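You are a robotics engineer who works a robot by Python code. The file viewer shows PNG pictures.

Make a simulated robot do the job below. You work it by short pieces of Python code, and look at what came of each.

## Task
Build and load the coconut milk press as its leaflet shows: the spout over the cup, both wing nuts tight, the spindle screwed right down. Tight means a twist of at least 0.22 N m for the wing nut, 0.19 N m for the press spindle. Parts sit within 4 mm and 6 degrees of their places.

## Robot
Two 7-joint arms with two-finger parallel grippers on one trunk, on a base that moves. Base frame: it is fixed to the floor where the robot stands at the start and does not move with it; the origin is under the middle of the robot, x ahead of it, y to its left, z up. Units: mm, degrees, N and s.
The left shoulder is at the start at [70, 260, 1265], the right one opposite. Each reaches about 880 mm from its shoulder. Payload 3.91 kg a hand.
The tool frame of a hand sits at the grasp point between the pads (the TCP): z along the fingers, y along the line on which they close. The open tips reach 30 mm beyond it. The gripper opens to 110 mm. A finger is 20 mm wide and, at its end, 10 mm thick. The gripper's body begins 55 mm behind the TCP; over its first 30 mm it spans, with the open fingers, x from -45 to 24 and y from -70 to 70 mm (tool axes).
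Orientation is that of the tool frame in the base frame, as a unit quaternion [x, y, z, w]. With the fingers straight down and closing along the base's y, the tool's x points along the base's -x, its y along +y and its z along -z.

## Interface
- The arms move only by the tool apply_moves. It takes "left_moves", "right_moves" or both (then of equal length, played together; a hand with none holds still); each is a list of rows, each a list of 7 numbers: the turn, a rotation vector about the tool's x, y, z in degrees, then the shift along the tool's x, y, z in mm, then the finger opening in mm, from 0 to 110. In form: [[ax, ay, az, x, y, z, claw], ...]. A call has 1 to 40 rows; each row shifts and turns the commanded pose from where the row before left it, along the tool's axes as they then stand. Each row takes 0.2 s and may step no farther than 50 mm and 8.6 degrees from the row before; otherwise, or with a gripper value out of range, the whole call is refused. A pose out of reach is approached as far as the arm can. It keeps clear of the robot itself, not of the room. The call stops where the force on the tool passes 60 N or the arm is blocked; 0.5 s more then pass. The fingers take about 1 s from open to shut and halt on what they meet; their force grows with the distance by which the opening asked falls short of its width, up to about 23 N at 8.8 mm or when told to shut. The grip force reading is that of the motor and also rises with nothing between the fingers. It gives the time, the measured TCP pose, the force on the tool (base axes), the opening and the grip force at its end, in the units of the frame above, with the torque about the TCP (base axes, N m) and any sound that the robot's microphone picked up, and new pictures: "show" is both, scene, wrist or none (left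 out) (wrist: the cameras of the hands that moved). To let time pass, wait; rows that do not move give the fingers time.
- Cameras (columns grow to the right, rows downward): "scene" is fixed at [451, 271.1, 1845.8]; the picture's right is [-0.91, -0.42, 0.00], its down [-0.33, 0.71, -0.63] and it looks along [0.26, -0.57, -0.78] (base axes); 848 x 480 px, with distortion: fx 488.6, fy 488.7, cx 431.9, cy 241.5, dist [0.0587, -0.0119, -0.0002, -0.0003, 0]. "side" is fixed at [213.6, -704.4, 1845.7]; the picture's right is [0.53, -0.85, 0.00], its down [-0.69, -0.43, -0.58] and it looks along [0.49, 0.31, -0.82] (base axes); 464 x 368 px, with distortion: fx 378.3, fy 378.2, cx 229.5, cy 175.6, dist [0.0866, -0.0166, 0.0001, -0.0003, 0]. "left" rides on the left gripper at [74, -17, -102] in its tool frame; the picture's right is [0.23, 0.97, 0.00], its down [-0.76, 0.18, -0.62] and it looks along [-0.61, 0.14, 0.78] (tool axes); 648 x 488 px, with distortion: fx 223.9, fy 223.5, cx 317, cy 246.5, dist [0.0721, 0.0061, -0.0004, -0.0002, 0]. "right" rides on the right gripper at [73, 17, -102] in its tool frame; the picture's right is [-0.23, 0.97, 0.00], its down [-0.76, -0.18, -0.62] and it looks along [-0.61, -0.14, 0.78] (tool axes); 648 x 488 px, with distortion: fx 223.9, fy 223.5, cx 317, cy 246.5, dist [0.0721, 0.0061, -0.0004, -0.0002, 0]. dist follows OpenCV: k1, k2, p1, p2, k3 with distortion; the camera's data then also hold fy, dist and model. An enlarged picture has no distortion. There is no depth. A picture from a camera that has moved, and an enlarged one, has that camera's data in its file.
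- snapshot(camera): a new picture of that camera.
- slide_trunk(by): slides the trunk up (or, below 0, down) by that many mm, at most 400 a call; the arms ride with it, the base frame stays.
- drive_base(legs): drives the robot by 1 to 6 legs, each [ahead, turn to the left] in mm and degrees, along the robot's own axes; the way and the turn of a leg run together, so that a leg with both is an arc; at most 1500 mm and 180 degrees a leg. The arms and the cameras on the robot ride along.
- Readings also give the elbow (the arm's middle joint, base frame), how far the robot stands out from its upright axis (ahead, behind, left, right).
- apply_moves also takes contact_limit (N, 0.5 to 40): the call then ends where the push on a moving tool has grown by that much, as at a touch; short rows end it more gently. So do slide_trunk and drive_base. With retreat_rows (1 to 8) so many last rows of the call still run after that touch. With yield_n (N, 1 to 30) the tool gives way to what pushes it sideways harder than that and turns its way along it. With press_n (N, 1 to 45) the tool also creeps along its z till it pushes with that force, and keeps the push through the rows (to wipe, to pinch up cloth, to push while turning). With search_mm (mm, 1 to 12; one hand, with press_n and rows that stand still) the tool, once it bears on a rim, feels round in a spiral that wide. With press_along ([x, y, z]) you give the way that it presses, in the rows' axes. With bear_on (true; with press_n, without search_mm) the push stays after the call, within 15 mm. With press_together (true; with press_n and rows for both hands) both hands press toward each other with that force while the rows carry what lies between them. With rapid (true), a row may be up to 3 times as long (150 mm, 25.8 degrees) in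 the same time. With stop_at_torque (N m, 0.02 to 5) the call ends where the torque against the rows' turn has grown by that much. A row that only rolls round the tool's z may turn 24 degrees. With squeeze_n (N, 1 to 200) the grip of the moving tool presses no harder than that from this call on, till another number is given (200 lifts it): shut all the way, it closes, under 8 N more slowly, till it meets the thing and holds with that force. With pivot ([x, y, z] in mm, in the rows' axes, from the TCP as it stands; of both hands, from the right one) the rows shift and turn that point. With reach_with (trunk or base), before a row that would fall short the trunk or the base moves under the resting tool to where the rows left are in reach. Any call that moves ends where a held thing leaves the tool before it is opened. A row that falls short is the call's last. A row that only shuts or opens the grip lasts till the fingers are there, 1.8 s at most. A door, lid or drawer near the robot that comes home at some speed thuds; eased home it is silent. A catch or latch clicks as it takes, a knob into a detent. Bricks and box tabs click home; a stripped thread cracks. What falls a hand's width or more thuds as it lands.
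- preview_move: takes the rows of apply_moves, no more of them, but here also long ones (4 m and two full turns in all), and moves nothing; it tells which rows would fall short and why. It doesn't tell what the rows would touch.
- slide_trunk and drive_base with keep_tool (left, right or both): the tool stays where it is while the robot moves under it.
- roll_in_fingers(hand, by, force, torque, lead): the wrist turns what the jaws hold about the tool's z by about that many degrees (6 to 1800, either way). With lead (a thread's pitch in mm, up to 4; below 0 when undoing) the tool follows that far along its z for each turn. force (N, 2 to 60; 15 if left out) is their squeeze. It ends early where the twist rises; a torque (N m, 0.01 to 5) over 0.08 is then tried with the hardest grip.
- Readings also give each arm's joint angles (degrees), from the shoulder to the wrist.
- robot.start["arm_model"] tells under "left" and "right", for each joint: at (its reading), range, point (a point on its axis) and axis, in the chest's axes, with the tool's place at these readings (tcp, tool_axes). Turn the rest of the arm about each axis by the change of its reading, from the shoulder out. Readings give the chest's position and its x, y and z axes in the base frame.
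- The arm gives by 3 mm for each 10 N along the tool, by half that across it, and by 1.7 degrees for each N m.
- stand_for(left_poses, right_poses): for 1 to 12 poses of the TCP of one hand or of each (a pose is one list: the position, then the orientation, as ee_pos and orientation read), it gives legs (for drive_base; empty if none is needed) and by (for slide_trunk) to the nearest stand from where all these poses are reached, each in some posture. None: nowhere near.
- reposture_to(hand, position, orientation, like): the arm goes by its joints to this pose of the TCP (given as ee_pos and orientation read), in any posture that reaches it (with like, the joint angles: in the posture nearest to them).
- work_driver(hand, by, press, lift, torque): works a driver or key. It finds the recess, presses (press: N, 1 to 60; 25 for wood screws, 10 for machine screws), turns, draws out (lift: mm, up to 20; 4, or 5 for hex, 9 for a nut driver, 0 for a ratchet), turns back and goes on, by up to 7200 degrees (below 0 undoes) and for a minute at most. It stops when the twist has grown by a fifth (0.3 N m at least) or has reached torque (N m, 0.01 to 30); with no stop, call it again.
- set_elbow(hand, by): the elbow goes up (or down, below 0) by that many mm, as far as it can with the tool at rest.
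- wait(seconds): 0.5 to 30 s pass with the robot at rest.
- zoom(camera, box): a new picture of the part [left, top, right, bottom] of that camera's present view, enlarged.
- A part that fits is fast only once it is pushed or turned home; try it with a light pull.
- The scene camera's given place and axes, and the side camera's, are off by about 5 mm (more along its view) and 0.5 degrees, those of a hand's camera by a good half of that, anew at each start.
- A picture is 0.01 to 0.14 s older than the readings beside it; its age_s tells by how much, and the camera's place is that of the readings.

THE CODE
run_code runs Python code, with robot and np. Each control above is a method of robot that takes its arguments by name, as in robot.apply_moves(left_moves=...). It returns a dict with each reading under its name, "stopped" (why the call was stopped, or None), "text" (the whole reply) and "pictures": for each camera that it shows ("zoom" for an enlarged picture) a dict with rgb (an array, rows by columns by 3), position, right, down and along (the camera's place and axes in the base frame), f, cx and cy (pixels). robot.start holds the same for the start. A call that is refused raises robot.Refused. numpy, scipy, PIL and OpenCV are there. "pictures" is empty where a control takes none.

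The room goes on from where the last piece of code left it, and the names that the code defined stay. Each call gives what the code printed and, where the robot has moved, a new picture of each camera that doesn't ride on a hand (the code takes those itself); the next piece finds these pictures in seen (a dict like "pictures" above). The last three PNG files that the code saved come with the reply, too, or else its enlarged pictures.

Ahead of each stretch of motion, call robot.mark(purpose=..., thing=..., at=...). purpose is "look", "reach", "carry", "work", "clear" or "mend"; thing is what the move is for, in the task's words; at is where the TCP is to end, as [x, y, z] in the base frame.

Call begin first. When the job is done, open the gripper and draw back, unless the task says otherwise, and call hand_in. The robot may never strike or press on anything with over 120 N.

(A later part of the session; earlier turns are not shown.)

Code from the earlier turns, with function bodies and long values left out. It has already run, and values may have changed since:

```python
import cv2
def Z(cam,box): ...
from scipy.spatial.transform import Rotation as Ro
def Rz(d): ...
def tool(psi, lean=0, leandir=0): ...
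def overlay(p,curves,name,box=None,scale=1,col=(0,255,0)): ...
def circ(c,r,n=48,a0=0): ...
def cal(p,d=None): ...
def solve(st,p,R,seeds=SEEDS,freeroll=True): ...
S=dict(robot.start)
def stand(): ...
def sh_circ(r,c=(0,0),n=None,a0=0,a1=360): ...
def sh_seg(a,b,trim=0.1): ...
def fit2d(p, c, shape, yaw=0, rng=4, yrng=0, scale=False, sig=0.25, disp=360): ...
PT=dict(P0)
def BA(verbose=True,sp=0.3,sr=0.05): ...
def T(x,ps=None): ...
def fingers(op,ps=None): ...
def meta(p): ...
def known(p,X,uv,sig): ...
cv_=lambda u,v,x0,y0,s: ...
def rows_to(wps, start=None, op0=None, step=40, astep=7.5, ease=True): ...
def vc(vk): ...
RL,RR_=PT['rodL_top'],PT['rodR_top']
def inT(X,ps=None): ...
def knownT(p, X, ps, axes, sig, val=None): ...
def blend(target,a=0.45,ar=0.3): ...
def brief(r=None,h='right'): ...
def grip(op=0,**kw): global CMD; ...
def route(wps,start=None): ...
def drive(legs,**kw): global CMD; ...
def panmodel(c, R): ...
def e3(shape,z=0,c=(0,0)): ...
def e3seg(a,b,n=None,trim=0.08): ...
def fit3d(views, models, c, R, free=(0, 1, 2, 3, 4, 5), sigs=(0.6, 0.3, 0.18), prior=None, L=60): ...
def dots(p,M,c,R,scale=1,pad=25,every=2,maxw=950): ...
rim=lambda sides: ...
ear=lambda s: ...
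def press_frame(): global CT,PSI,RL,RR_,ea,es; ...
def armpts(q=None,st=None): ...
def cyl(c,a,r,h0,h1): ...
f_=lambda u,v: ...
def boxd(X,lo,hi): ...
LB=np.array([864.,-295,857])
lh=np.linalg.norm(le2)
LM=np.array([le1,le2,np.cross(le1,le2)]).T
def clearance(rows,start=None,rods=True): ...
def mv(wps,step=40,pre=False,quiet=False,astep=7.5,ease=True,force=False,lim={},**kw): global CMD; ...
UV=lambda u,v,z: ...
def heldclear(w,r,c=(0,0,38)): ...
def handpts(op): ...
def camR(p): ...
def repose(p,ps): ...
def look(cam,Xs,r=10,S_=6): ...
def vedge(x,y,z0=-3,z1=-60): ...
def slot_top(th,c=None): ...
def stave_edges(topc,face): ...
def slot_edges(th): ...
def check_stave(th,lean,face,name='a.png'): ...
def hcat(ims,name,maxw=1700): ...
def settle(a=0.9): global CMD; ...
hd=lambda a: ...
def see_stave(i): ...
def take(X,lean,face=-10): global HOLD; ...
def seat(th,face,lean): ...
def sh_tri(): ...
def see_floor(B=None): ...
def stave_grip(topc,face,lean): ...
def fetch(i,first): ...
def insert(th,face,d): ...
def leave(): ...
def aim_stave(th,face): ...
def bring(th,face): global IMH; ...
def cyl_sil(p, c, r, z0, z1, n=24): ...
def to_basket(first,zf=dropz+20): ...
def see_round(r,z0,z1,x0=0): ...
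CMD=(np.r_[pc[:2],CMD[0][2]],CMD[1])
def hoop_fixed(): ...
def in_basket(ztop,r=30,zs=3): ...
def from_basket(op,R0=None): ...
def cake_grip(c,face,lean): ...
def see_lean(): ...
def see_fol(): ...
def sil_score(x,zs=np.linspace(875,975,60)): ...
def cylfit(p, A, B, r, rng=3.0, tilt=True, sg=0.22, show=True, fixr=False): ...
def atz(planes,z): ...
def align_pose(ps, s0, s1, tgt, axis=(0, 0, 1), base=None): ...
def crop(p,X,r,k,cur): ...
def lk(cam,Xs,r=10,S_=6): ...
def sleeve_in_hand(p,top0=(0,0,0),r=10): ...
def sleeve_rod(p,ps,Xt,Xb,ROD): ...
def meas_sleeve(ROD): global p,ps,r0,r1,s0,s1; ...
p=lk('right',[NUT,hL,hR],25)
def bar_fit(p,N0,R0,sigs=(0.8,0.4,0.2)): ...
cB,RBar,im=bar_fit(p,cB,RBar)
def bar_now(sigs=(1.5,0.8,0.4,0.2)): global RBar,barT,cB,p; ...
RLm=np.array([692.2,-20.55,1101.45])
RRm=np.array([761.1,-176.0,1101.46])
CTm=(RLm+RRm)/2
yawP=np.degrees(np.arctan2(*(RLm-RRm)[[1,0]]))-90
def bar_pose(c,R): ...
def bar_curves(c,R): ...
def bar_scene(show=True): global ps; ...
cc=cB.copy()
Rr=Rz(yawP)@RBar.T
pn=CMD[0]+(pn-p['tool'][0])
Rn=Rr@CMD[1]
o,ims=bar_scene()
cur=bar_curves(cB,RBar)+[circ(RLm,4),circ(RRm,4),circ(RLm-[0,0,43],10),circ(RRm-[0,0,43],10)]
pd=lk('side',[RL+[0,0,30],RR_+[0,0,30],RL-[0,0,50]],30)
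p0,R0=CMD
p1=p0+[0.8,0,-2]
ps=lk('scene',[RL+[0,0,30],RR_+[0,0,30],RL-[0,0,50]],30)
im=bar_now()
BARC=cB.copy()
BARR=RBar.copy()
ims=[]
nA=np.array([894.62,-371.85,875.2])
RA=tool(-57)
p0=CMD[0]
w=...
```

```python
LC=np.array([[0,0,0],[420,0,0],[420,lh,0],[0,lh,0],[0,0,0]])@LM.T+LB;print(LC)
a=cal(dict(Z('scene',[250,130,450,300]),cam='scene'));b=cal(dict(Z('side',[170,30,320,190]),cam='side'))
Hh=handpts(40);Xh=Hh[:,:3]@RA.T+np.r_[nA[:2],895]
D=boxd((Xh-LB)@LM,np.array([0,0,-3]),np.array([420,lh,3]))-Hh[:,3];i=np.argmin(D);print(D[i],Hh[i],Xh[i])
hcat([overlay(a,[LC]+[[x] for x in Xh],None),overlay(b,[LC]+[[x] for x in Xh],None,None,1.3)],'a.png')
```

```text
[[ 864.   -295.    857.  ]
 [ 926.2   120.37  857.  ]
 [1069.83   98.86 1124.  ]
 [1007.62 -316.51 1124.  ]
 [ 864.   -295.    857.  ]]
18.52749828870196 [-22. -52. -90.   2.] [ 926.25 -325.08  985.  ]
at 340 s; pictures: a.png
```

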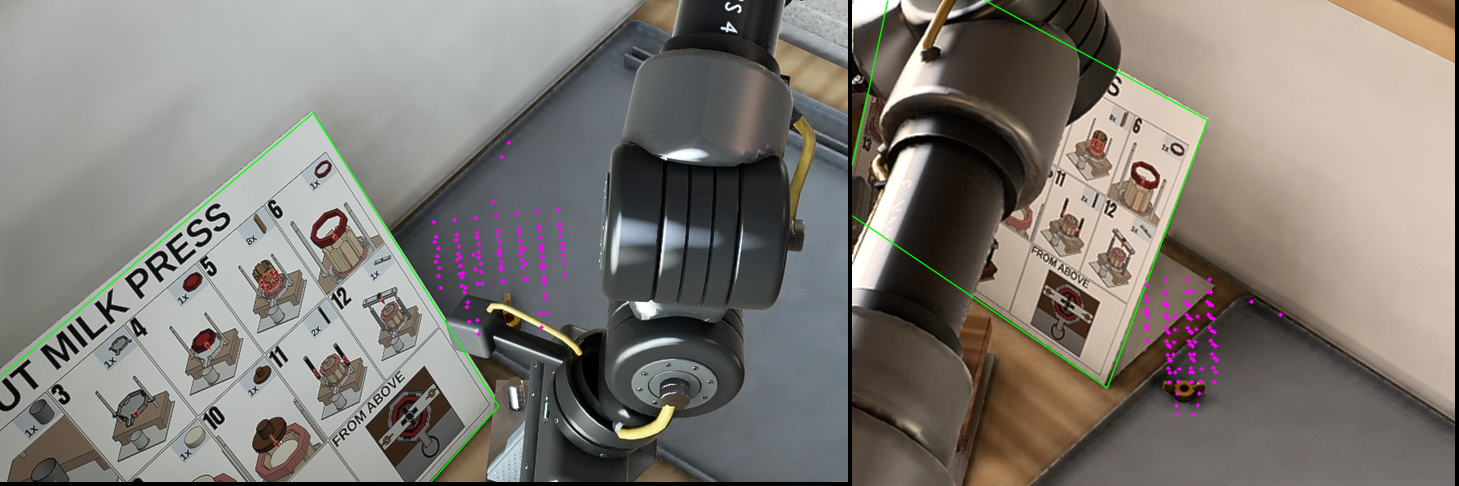

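```python
robot.mark(purpose='reach',thing='wing nut',at=[float(nA[0]),float(nA[1]),895.0])
w=[(p0+[-8,-4,55],CMD[1],40,25),(np.r_[735,-210,1170],tool(5,20,20),38),(np.r_[790,-355,1065],tool(-25,8,10),36),(np.r_[878,-384,968],RA,36),(np.r_[nA[:2],926],RA,36)]
mv(w,step=45)
settle()
p=lk('right',[nA],30)
X,_,sc,s_,im=fit2d(p,nA,np.vstack([sh_circ(10.5,a0=-35,a1=100),sh_circ(10.5,a0=150,a1=275),sh_circ(5.25)]),rng=3,scale=True,disp=500);print(X-nA,sc)
hcat([im,cv2.resize(p['rgb'],None,fx=1.3,fy=1.3)],'a.png')
```

```text
near {'leaflet': (19, 18), 'rods': (36, 7)}
t 343.8 | pos [ 895.  -371.6  924. ] psi -57.0 z [-0.004, 0.002] | F [-0.7  0.6 -0.9] M [-0.03 -0.01  0.  ] | open 36.2 grip 0.0 | q [78, 26, -121, 37, -58, 21, 12] trunk 1377.2
    stops so far: 1
    err [ 0.38  0.25 -2.  ] rot [0.11 0.2  0.03]
[-0.12  0.31  0.  ] 0.9998204783685435
at 344 s; pictures: scene, side, a.png
```

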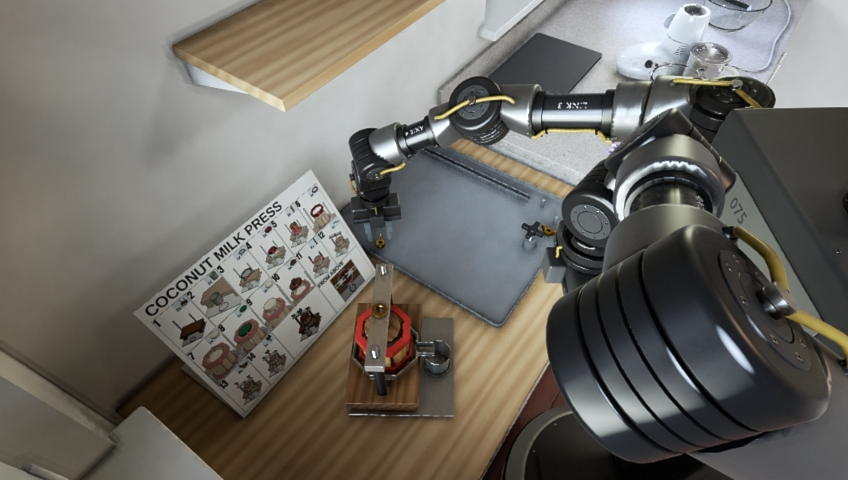

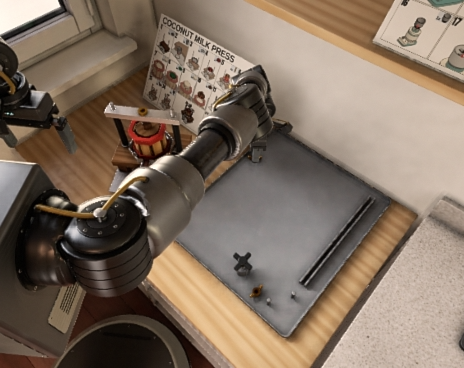

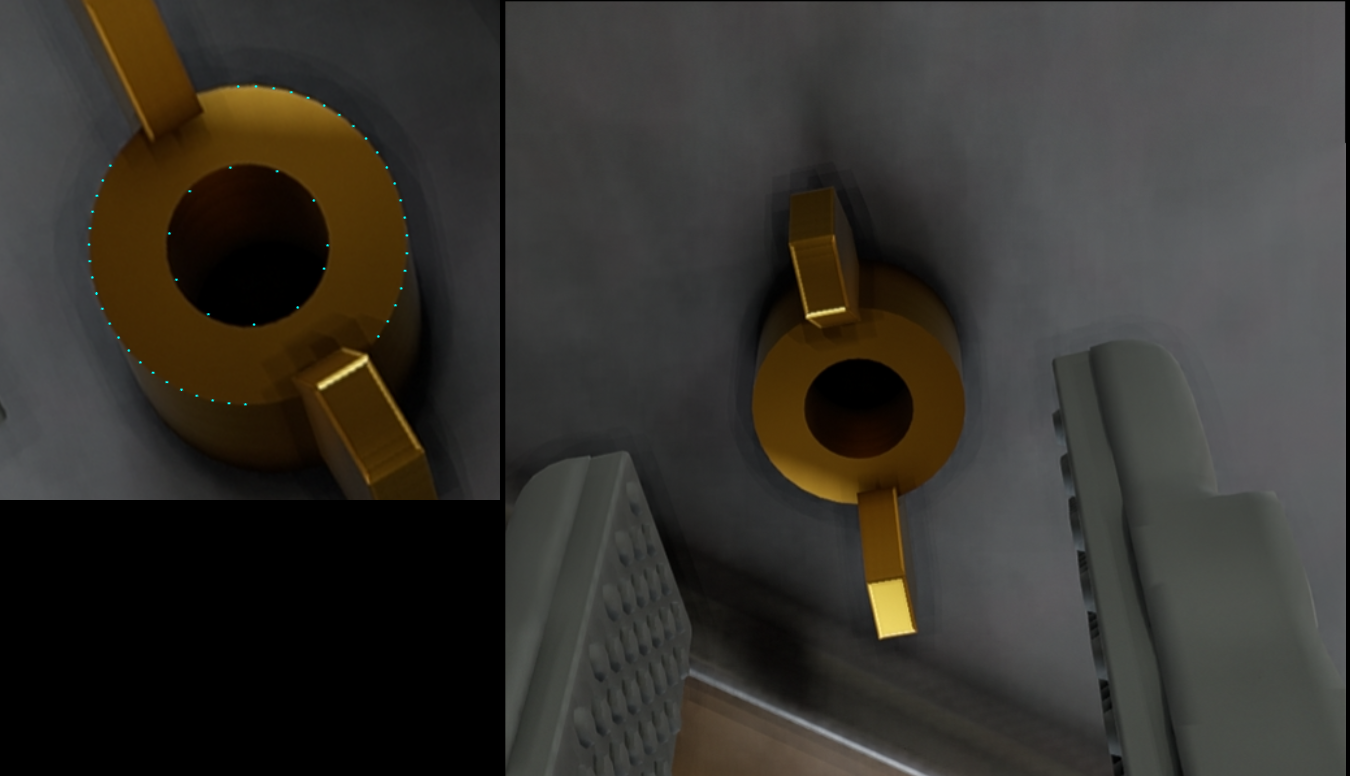

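```python
nA=X.copy()
def nut_shape(yaw):
    return np.vstack([sh_circ(10.5,a0=yaw+28,a1=yaw+152),sh_circ(10.5,a0=yaw+208,a1=yaw+332),sh_circ(5.25,n=40)])
def nut_fit(p,c,yaw,rng=3,gripped=False):
    shp=nut_shape(yaw) if not gripped else np.vstack([sh_circ(10.5,a0=yaw+a0,a1=yaw+a1,n=14) for a0,a1 in((25,60),(120,160),(200,245),(295,335))]+[sh_circ(5.25,n=40)])
    X,_,sc,s_,im=fit2d(p,c,shp,rng=rng,scale=True,disp=420,sig=0.18)
    Xk=p['position']+(X-p['position'])/sc
    print('nut in tool',inT(X,p['tool']),'| by size',inT(Xk,p['tool']),'sc %.4f'%sc);return X,Xk,im
mv([(np.r_[nA[:2],895.2],RA,30)],step=12)
settle()
p=lk('right',[nA],26);X,Xk,im=nut_fit(p,nA,-57);print(p['tool'][0])
hcat([im,p['rgb']],'a.png')
```

```text
near {'leaflet': (18, 2)}
t 345.5 | pos [ 895.1 -371.2  895.7] psi -57.0 z [-0.004, 0.002] | F [-0.7  0.4  0.1] M [-0.01  0.01  0.  ] | open 30.5 grip 0.1 | q [74, 21, -125, 26, -54, 28, 11] trunk 1377.2
    stops so far: 1
    err [0.6  0.34 0.5 ] rot [0.11 0.2  0.03]
nut in tool [-1.26  1.18 20.61] | by size [-0.27  1.42 18.92] sc 1.0131
[ 895.38 -371.65  895.8 ]
at 346 s; pictures: scene, side, a.png
```

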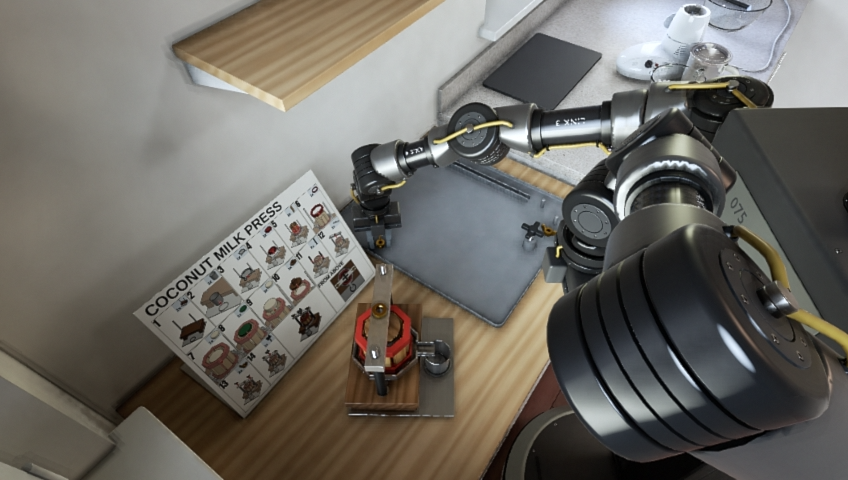

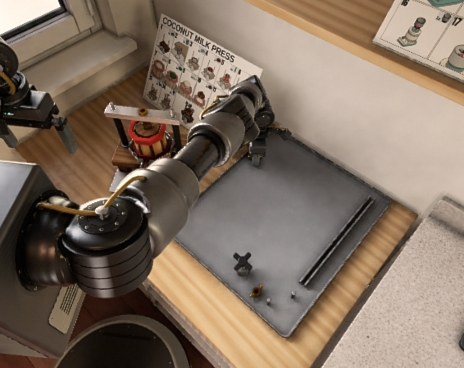

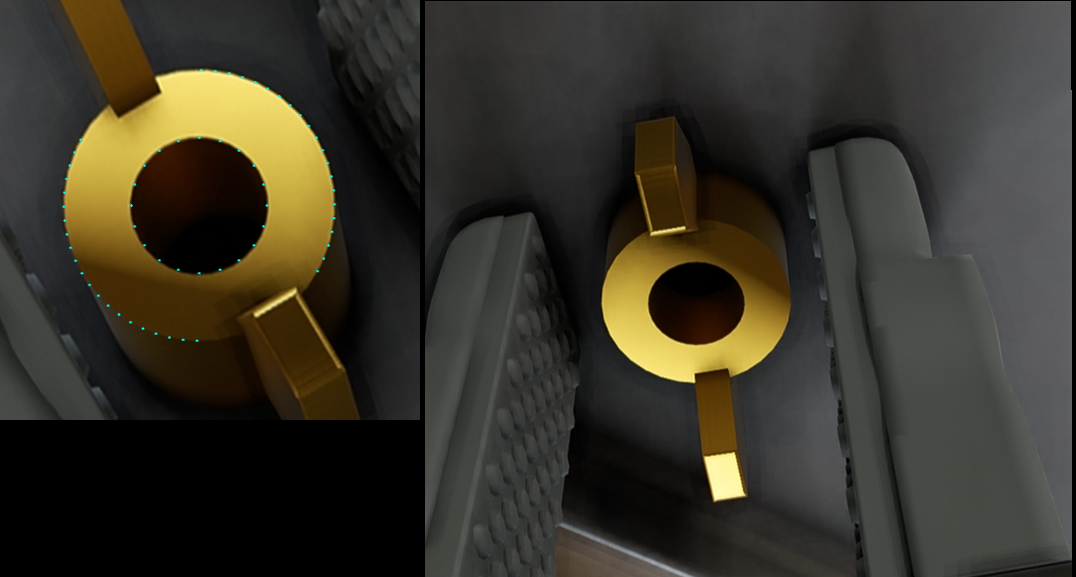

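```python
tg=CMD[0]+CMD[1]@[-0.6,1.0,0.6]
mv([(tg,RA,26)],quiet=True)
grip(0,squeeze_n=200)
settle()
p=lk('right',[nA],26);X,Xk,im=nut_fit(p,nA,-57,gripped=True);print(p['tool'][0])
nutT=inT((X+Xk)/2,p['tool'])
hcat([im,p['rgb']],'a.png')
# where may the wrist roll over each rod
for ROD in (RRm,RLm):
    for ps_ in (165,150,0,-150,-165):
        q,ep,er,el=solve(stand(),np.r_[ROD[:2],1135],tool(ps_));print(ps_,q.round(0),round(ep,1))
```

```text
near {'leaflet': (18, 1)}
t 346.9 | pos [ 893.2 -371.3  895. ] psi -57.0 z [-0.001, -0.002] | F [ 0.2 -0.4  0.9] M [-0.06  0.01  0.  ] | open 18.8 grip 22.9 | q [74, 22, -124, 29, -55, 25, 11] trunk 1377.2
    right_mean force: [0.1, -0.44, 0.09] / stops so far: 1
nut in tool [ 0.98  0.4  18.63] | by size [ 1.33  0.49 18.03] sc 1.0047
[ 893.57 -371.29  893.83]
165 [ 107.   19. -119.   84.  -68.   19. -166.] 0.0
150 [ 107.   19. -119.   84.  -68.   19. -151.] 0.0
0 [ 107.   19. -119.   84.  -69.   18.   -1.] 0.0
-150 [ 107.   19. -119.   84.  -69.   18.  149.] 0.0
-165 [ 107.   19. -119.   84.  -69.   18.  164.] 0.0
165 [ 105.   -5. -120.   67.  -67.   26. -157.] 0.0
150 [ 105.   -5. -120.   67.  -67.   26. -142.] 0.0
0 [ 105.   -5. -119.   66.  -68.   25.    7.] 0.0
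-150 [ 105.   -5. -119.   67.  -67.   26.  158.] 0.0
-165 [ 105.   -5. -119.   67.  -68.   26.  173.] 0.0
at 347 s; pictures: scene, side, a.png
```

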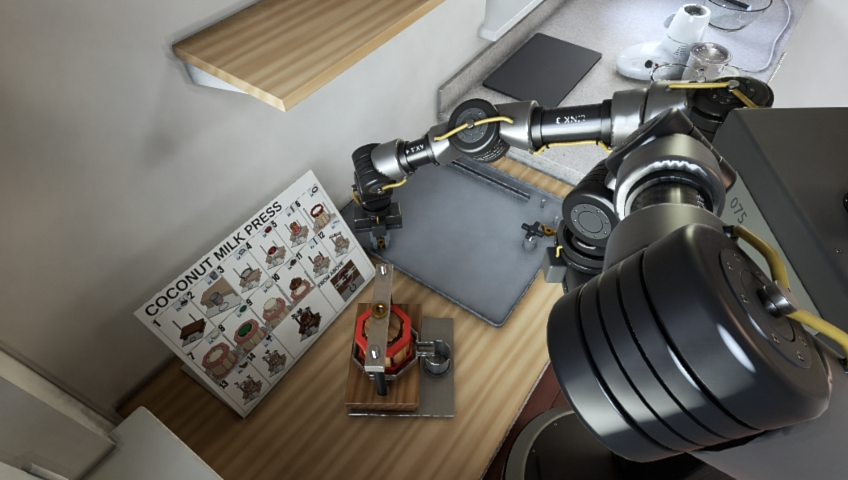

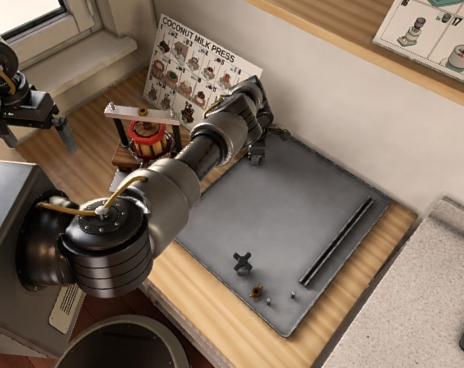

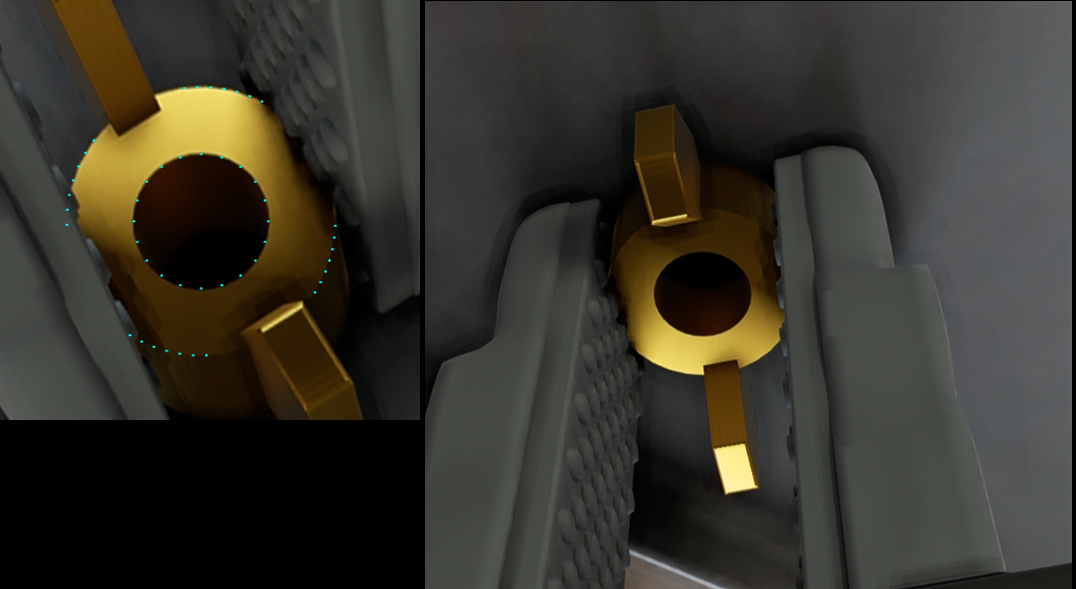

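```python
rodb={'L':(RLm+[0.35,0.35,0]-BARC)@BARR,'R':(RRm+[0.4,0.35,0]-BARC)@BARR};print(rodb)
robot.mark(purpose='carry',thing='wing nut',at=[float(RRm[0]),float(RRm[1]),1133.0])
p0=CMD[0];R150=tool(150);tg=RRm+[0,0,12+31.3]-R150@[nutT[0],nutT[1],0]
w=[(p0+[-3,-3,25],RA,0,15),(np.r_[850,-395,975],tool(-45),0),(np.r_[775,-360,1080],tool(20),0),(np.r_[745,-270,1165],tool(90),0),(tg+[0,-8,14],tool(143),0),(tg,R150,0,8)]
mv(w,pre=True,step=40,astep=8.3)
```

```text
{'L': array([-0.56, 84.35, 16.25]), 'R': array([ -0.1 , -85.71,  16.21])}
   near {'shelf': (22, 15), 'leaflet': (20, 1), 'rods': (17, 32)}
PREVIEW: every row is in reach ['shelf']
32 rows
at 347 s; pictures: scene, side
```

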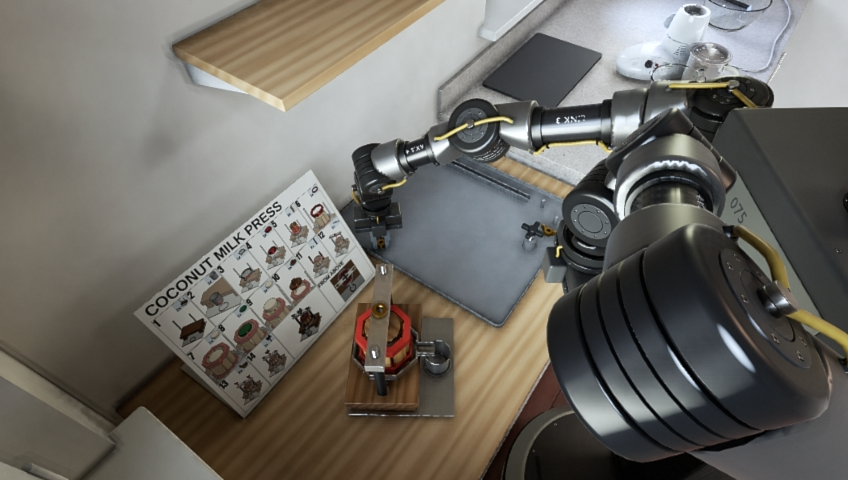

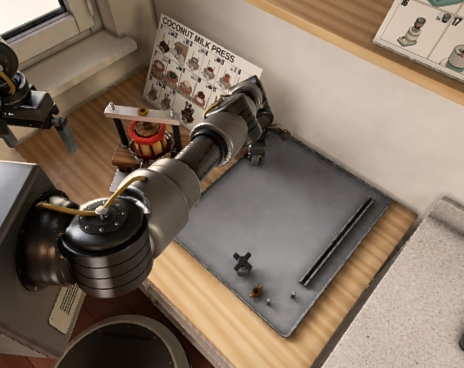

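```python
w=[(p0+[-3,-3,25],RA,0,15),(np.r_[850,-395,965],tool(-45),0),(np.r_[752,-345,1070],tool(20),0),(np.r_[732,-265,1165],tool(90),0),(tg+[-2,-8,14],tool(143),0),(tg,R150,0,8)]
mv(w,step=40,astep=8.3)
settle()
def bar_ref(p,side):
    s=1 if side=='L' else -1
    M=np.vstack([e3(sh_circ(13),0),e3(sh_circ(7.5),0)]+[e3(sh_seg((k*16,s*18),(k*16,s*103)),-8.3) for k in (1,-1)]+[e3(sh_seg((-15,s*105),(15,s*105)),-8.3)])
    c,R,x,s_=fit3d([p],[M],BARC,BARR,free=(0,1,2,5),sigs=(0.8,0.4,0.2),prior=np.array([9,9,1,9,9,1.]))
    return c,R,M
p=lk('right',[T(nutT),RRm-[0,0,25],BARC,RRm+[15,-25,-25]],28)
ps=lk('scene',[RRm+[0,0,30],RRm-[0,0,30]],30)
X,Xk,im=nut_fit(p,T(nutT,p['tool']),150,gripped=True,rng=2)
cur=bar_curves(BARC,BARR)[4:5]+[circ(BARC,13),circ(RRm,4),circ(RRm-[0,0,24.5],5),circ(T(nutT+[0,0,13],p['tool']),10.5)]
hcat([overlay(p,cur,None),crop(ps,RRm+[0,0,10],90,3,cur)],'a.png')
```

```text
near {'shelf': (42, 15), 'leaflet': (20, 1), 'rods': (17, 32)}
t 348.8 | pos [ 824.5 -382.2  991.3] psi -28.6 z [0.002, 0.001] | F [0.5 0.8 0. ] M [-0.01  0.04 -0.01] | open 0.0 grip 16.2 | q [90, 42, -118, 78, -62, 5, 1] trunk 1380.3
    stops so far: 1 / stopped in row 8 (right hand): the held thing left the tool; the commanded pose is now the measured one
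    err [  62.62 -205.24 -153.46] rot [   0.22    0.13 -178.6 ]
Traceback (most recent call last):
  File "code132", line 3, in <module>
    mv(w,step=40,astep=8.3)
    ~~^^^^^^^^^^^^^^^^^^^^^
  File "code40", line 51, in mv
    if S['stopped'] and 'contact_limit' not in kw and 'stop_at_torque' not in kw and 'search_mm' not in kw: raise RuntimeError('stopped')
                                                                                                            ^^^^^^^^^^^^^^^^^^^^^^^^^^^^^
RuntimeError: stopped
at 349 s; pictures: scene, side
```

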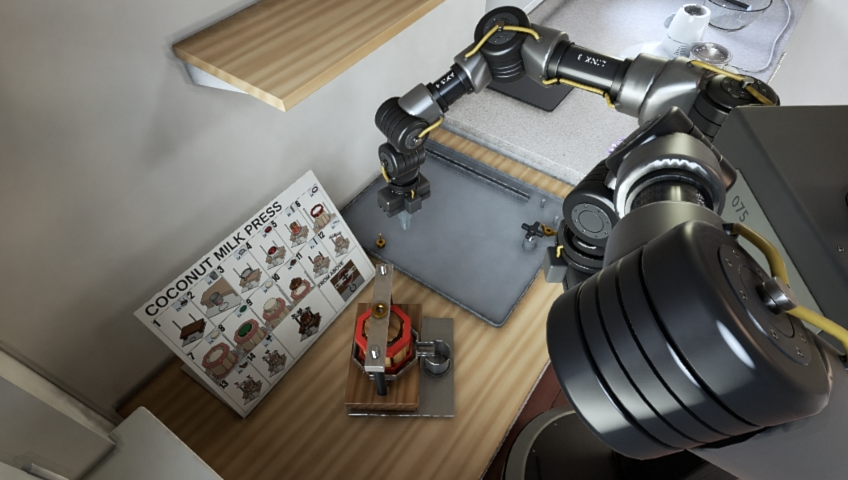

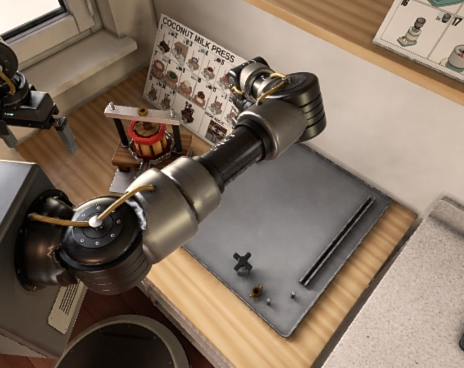

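```python
print(S['text'])
settle()
p=lk('right',[nA],40);ps=lk('scene',[nA],30)
cur=[circ(nA,10.5),circ(nA-[0,0,13],10.5)]
pB=lk('side',[np.array([522.39,-589.02,875.2]),PT['slvB']-[0,0,125],PT['slvA']-[0,0,125]],30)
hcat([overlay(p,cur,None,None,1.3),crop(ps,nA,80,4,cur)],'a.png');hcat([cv2.resize(pB['rgb'],None,fx=2,fy=2,interpolation=cv2.INTER_CUBIC)],'b.png')
```

```text
time: 348.8
left_ee_pos: [435.7, -127.8, 1275.1]
left_orientation: [-0.214, 0.977, 0.001, -0.002]
left_contact_force: [0.5, -0.7, -0.5]
left_moment: [0.02, 0.01, 0.01]
left_opening: 109.8
left_finger_force: 0.0
left_joint angles: [126.1, -2.0, -91.3, 123.5, -66.1, 28.2, -139.3]
left_elbow: [388.5, 106.3, 1602.4]
right_ee_pos: [824.5, -382.2, 991.3]
right_orientation: [0.969, -0.247, 0.001, -0.001]
right_contact_force: [0.5, 0.8, 0.0]
right_moment: [-0.01, 0.04, -0.01]
right_opening: 0.0
right_finger_force: 16.2
right_joint angles: [89.8, 42.3, -118.1, 77.9, -62.1, 5.3, 0.7]
right_elbow: [684.8, -539.1, 1361.7]
right joints allow a turn about the tool's z of: [180.0, -180.0]
trunk travel left (down, up): [-890.0, 50.0]
robot x, y, heading: [142.9, -245.2, 25.1]
stands out: [622.0, 284.0, 323.0, 576.0]
chest position: [141.9, -248.1, 1380.3]
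chest axes: [[0.9061, 0.4231, -0.0008], [-0.4231, 0.9061, 0.0006], [0.001, -0.0002, 1.0]]
stops so far: 1
stopped in row 8 (right hand): the held thing left the tool; the commanded pose is now the measured one
at 349 s; pictures: a.png, b.png
```

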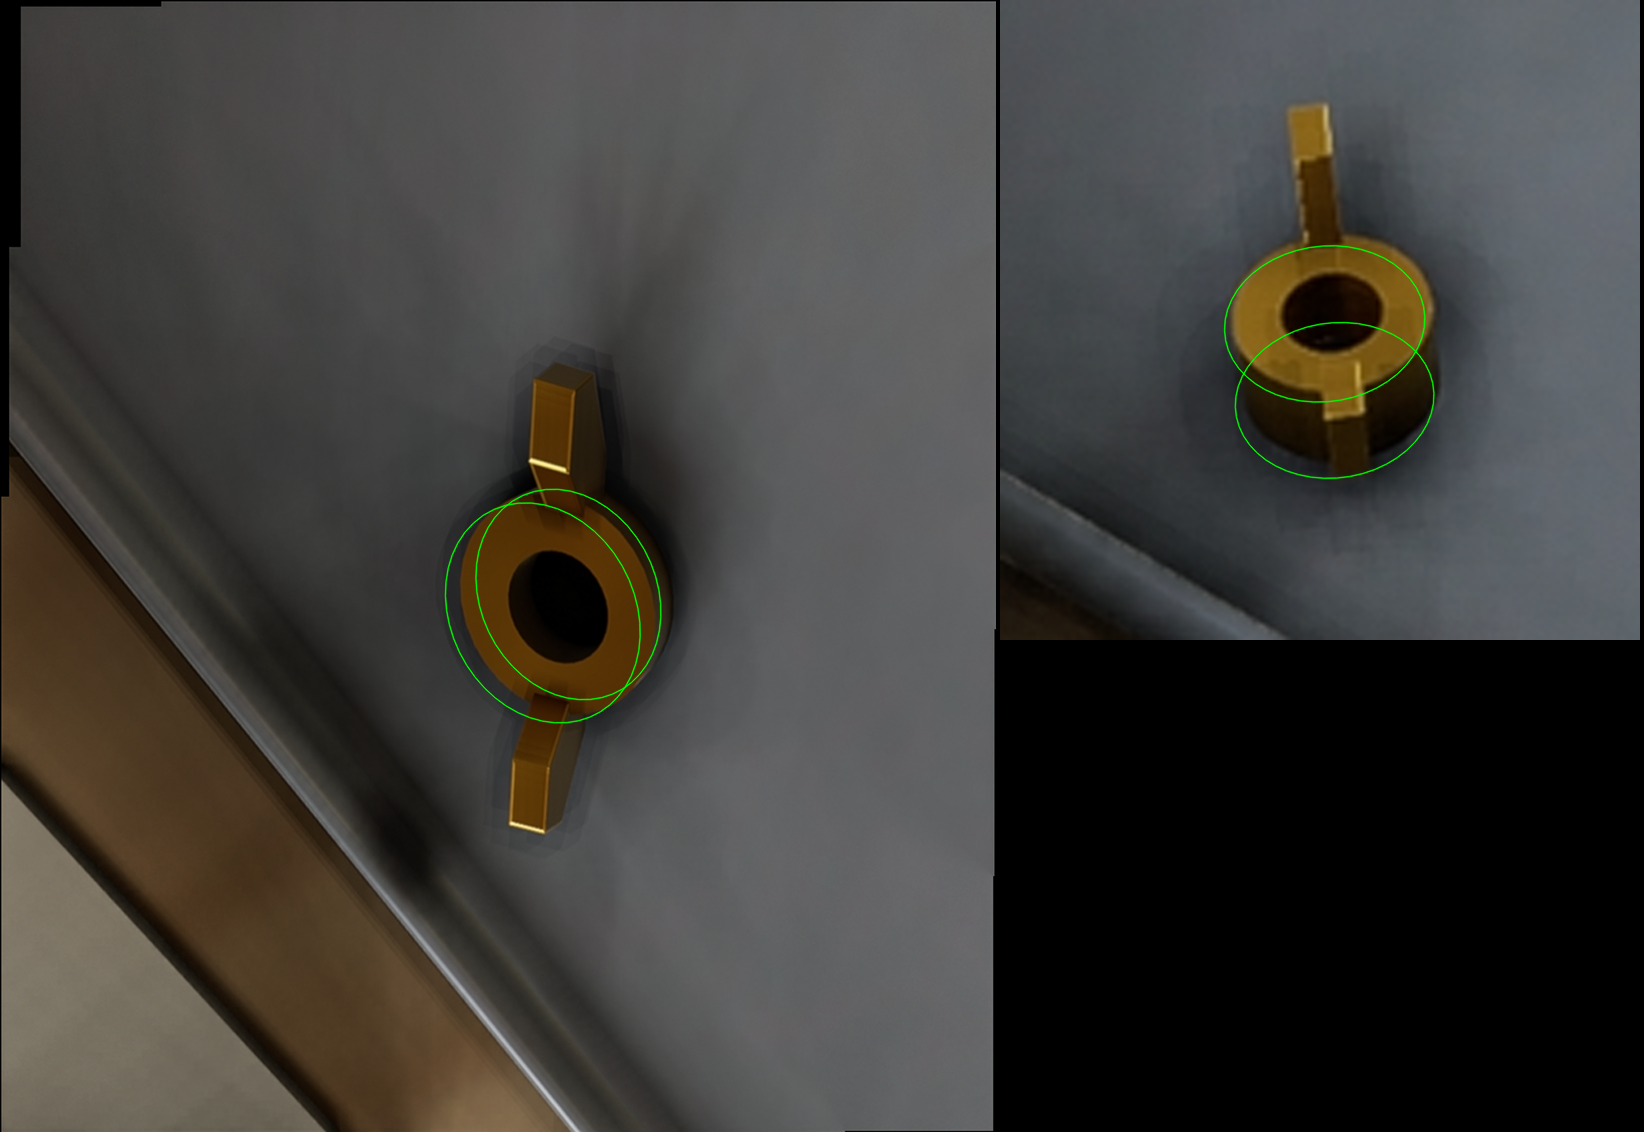

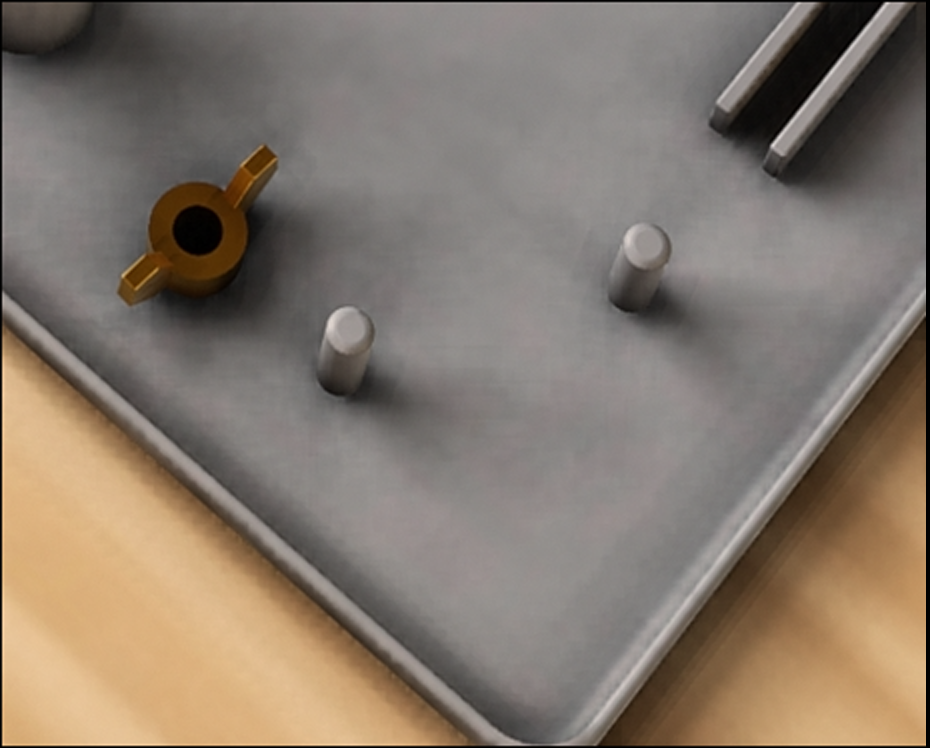

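```python
X,_,sc,s_,im=fit2d(p,nA,nut_shape(-57),rng=3,disp=420,sig=0.2);print(X-nA,sc)
X2,_,sc,s_,im2=fit2d(ps,nA,nut_shape(-57),rng=3,disp=420,sig=0.3);print(X2-nA,sc)
nA=(X+X2)/2;print(nA)
robot.mark(purpose='mend',thing='wing nut',at=[float(nA[0]),float(nA[1]),894.5])
w=[(np.r_[880,-380,950],RA,36),(np.r_[nA[:2],922],RA,36,20),(np.r_[nA[:2],896],RA,32,10)]
mv(w,step=30)
settle()
p=lk('right',[nA],26);X,Xk,im3=nut_fit(p,nA,-57);print(p['tool'][0])
hcat([im,im2,im3,p['rgb']],'a.png')
```

```text
[-0.57 -1.87  0.  ] 1.0
[-0.03 -1.58  0.  ] 1.0
[ 894.2  -373.26  875.2 ]
   near {'leaflet': (20, 9)}
t 351.3 | pos [ 894.2 -372.4  897.1] psi -57.1 z [0.002, -0.001] | F [-1.  -0.1  0.8] M [0.04 0.   0.02] | open 31.7 grip 0.0 | q [73, 22, -122, 26, -56, 25, 9] trunk 1379.8
    stops so far: 1
    err [0.   0.86 1.1 ] rot [-0.05 -0.1  -0.13]
nut in tool [-0.76 -0.58 21.8 ] | by size [-0.05 -0.39 20.57] sc 1.0094
[ 894.02 -373.13  897.  ]
at 351 s; pictures: scene, side, a.png
```

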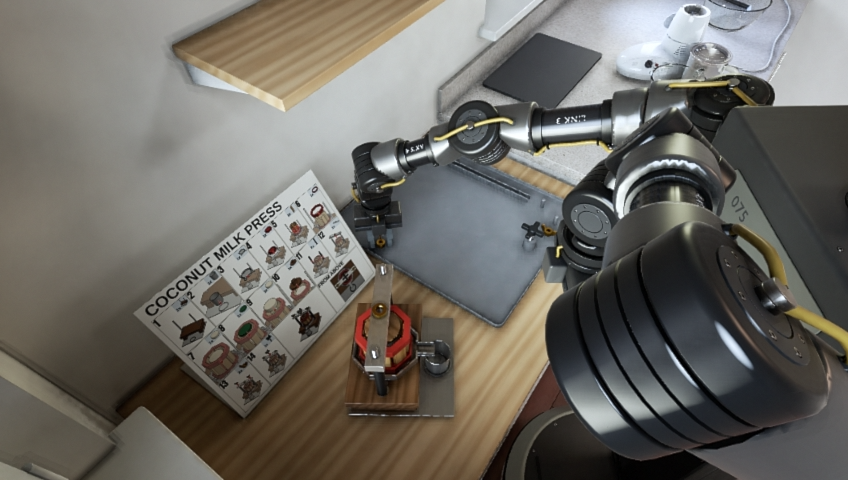

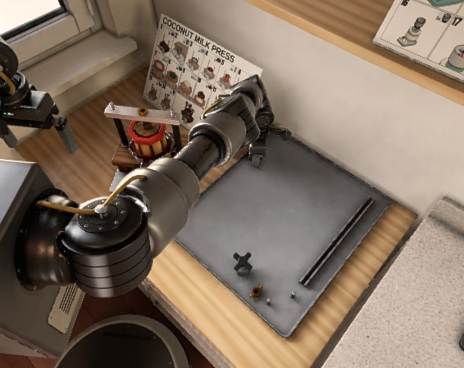

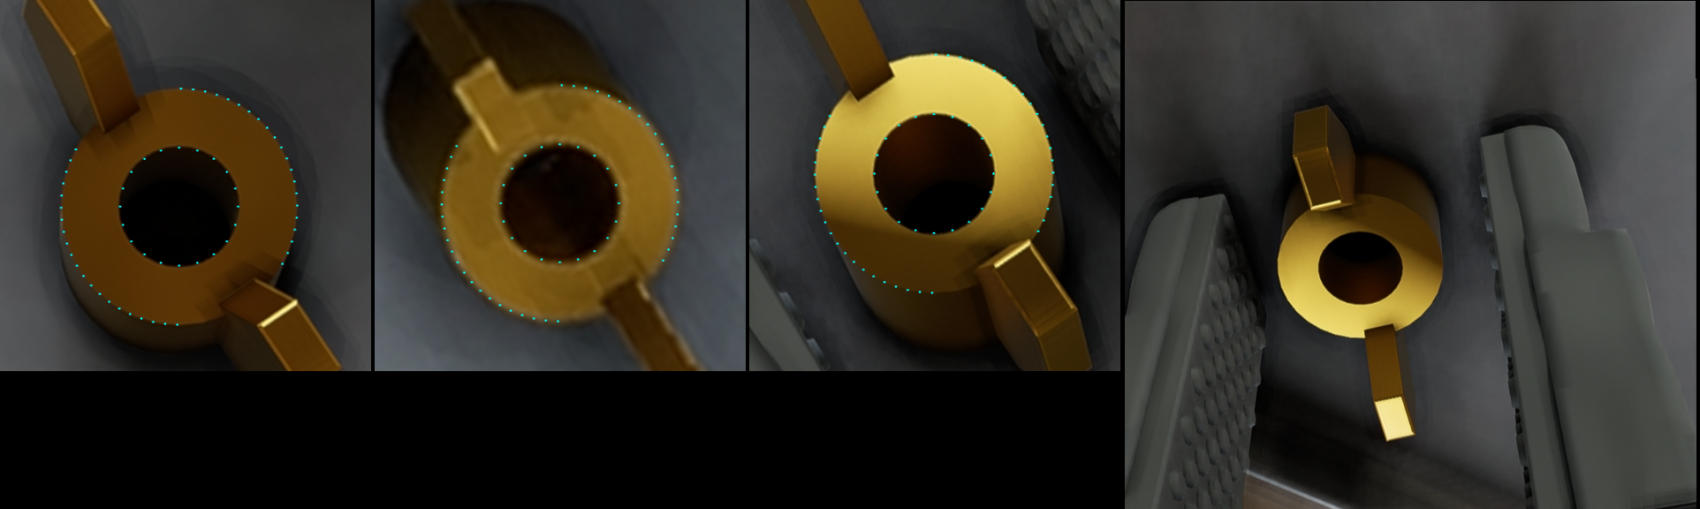

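```python
tg=CMD[0]+CMD[1]@[-0.2,-0.6,2.0]
mv([(tg,RA,27)],quiet=True)
grip(0,squeeze_n=13)
settle()
p=lk('right',[nA],26);X,Xk,im=nut_fit(p,nA,-57,gripped=True);nutT=inT(Xk,p['tool'])
robot.mark(purpose='carry',thing='wing nut',at=[float(RRm[0]),float(RRm[1]),1133.0])
p0=CMD[0]
mv([(p0+[0,0,6],RA,0,2),(p0+[0,0,18],RA,0,4)],ease=False)
settle()
p=lk('right',[T(nutT)],26);X,Xk,im2=nut_fit(p,T(nutT,p['tool']),-57,gripped=True)
hcat([im,im2,p['rgb']],'a.png')
```

```text
near {'leaflet': (19, 1)}
t 353.0 | pos [ 895.3 -371.8  892.7] psi -57.1 z [0.002, -0.001] | F [ 0.3 -0.8  0.2] M [ 0.01 -0.01  0.  ] | open 19.2 grip 11.4 | q [73, 21, -124, 24, -56, 27, 9] trunk 1379.8
    right_mean force: [0.02, -0.2, 0.5] / stops so far: 1
nut in tool [ 0.19  0.51 17.67] | by size [-0.05  0.45 18.09] sc 0.9968
   near {'leaflet': (18, 1)}
t 354.6 | pos [ 895.6 -371.7  912. ] psi -57.1 z [0.002, -0.001] | F [ 0.1  0.6 -1.1] M [ 0.   -0.04  0.01] | open 19.0 grip 13.2 | q [76, 24, -119, 31, -58, 21, 9] trunk 1379.8
    stops so far: 1
    err [0.51 0.14 1.01] rot [-0.05 -0.1  -0.13]
nut in tool [-0.04  0.46 18.09] | by size [-0.02  0.46 18.06] sc 1.0002
at 355 s; pictures: scene, side, a.png
```

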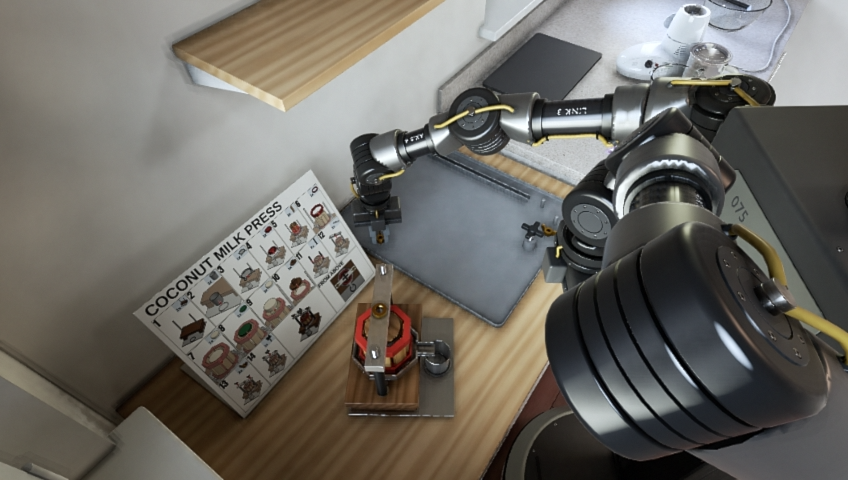

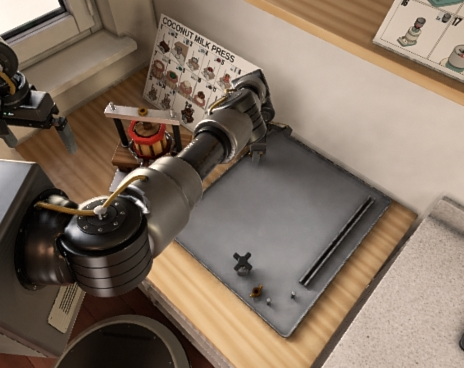

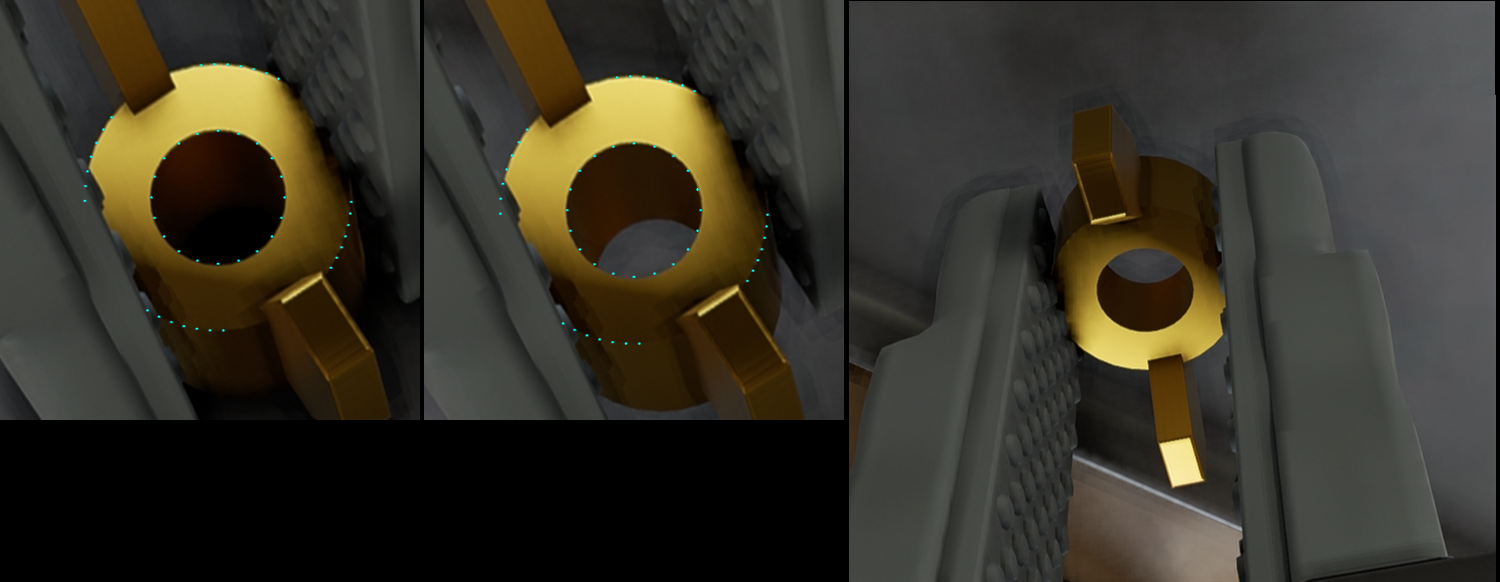

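```python
p0=CMD[0];R150=tool(150);tg=RRm+[0,0,10+31.1]
w=[(p0+[-8,-5,12],RA,0,15),(np.r_[850,-395,965],tool(-45),0,25),(np.r_[752,-345,1070],tool(20),0),(np.r_[732,-265,1165],tool(90),0),(tg+[-2,-8,14],tool(143),0),(tg,R150,0,8)]
mv(w,step=40,astep=8.3)
settle()
def bar_ref(p,side):
    s=1 if side=='L' else -1
    M=np.vstack([e3(sh_circ(13),0),e3(sh_circ(7.5),0)]+[e3(sh_seg((k*16,s*18),(k*16,s*103)),-8.3) for k in (1,-1)]+[e3(sh_seg((-15,s*105),(15,s*105)),-8.3)])
    c,R,x,s_=fit3d([p],[M],BARC,BARR,free=(0,1,2,5),sigs=(0.8,0.4,0.2),prior=np.array([9,9,1,9,9,1.]))
    return c,R,M
p=lk('right',[T(nutT),RRm-[0,0,25],BARC,RRm+[15,-25,-25]],28)
ps=lk('scene',[RRm+[0,0,30],RRm-[0,0,30]],30)
X,Xk,im=nut_fit(p,T(nutT,p['tool']),150,gripped=True,rng=2)
cur=bar_curves(BARC,BARR)[4:5]+[circ(BARC,13),circ(RRm,4),circ(RRm-[0,0,24.5],5),circ(T(nutT+[0,0,13],p['tool']),10.5)]
hcat([overlay(p,cur,None),crop(ps,RRm+[0,0,10],90,3,cur)],'a.png')
```

```text
near {'shelf': (42, 17), 'leaflet': (22, 1), 'rods': (16, 33)}
t 361.5 | pos [ 761.9 -176.1 1143.6] psi 150.0 z [-0.007, -0.002] | F [-0.1 -0.3 -0.1] M [-0.01 -0.01 -0.04] | open 19.0 grip 14.3 | q [111, 17, -127, 85, -61, 23, -148] trunk 1379.4
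    stops so far: 1
    err [ 0.8  -0.1   1.04] rot [-0.13  0.39 -0.02]
nut in tool [ 0.09  0.44 18.09] | by size [-0.35  0.33 18.83] sc 0.9943
at 362 s; pictures: scene, side, a.png
```

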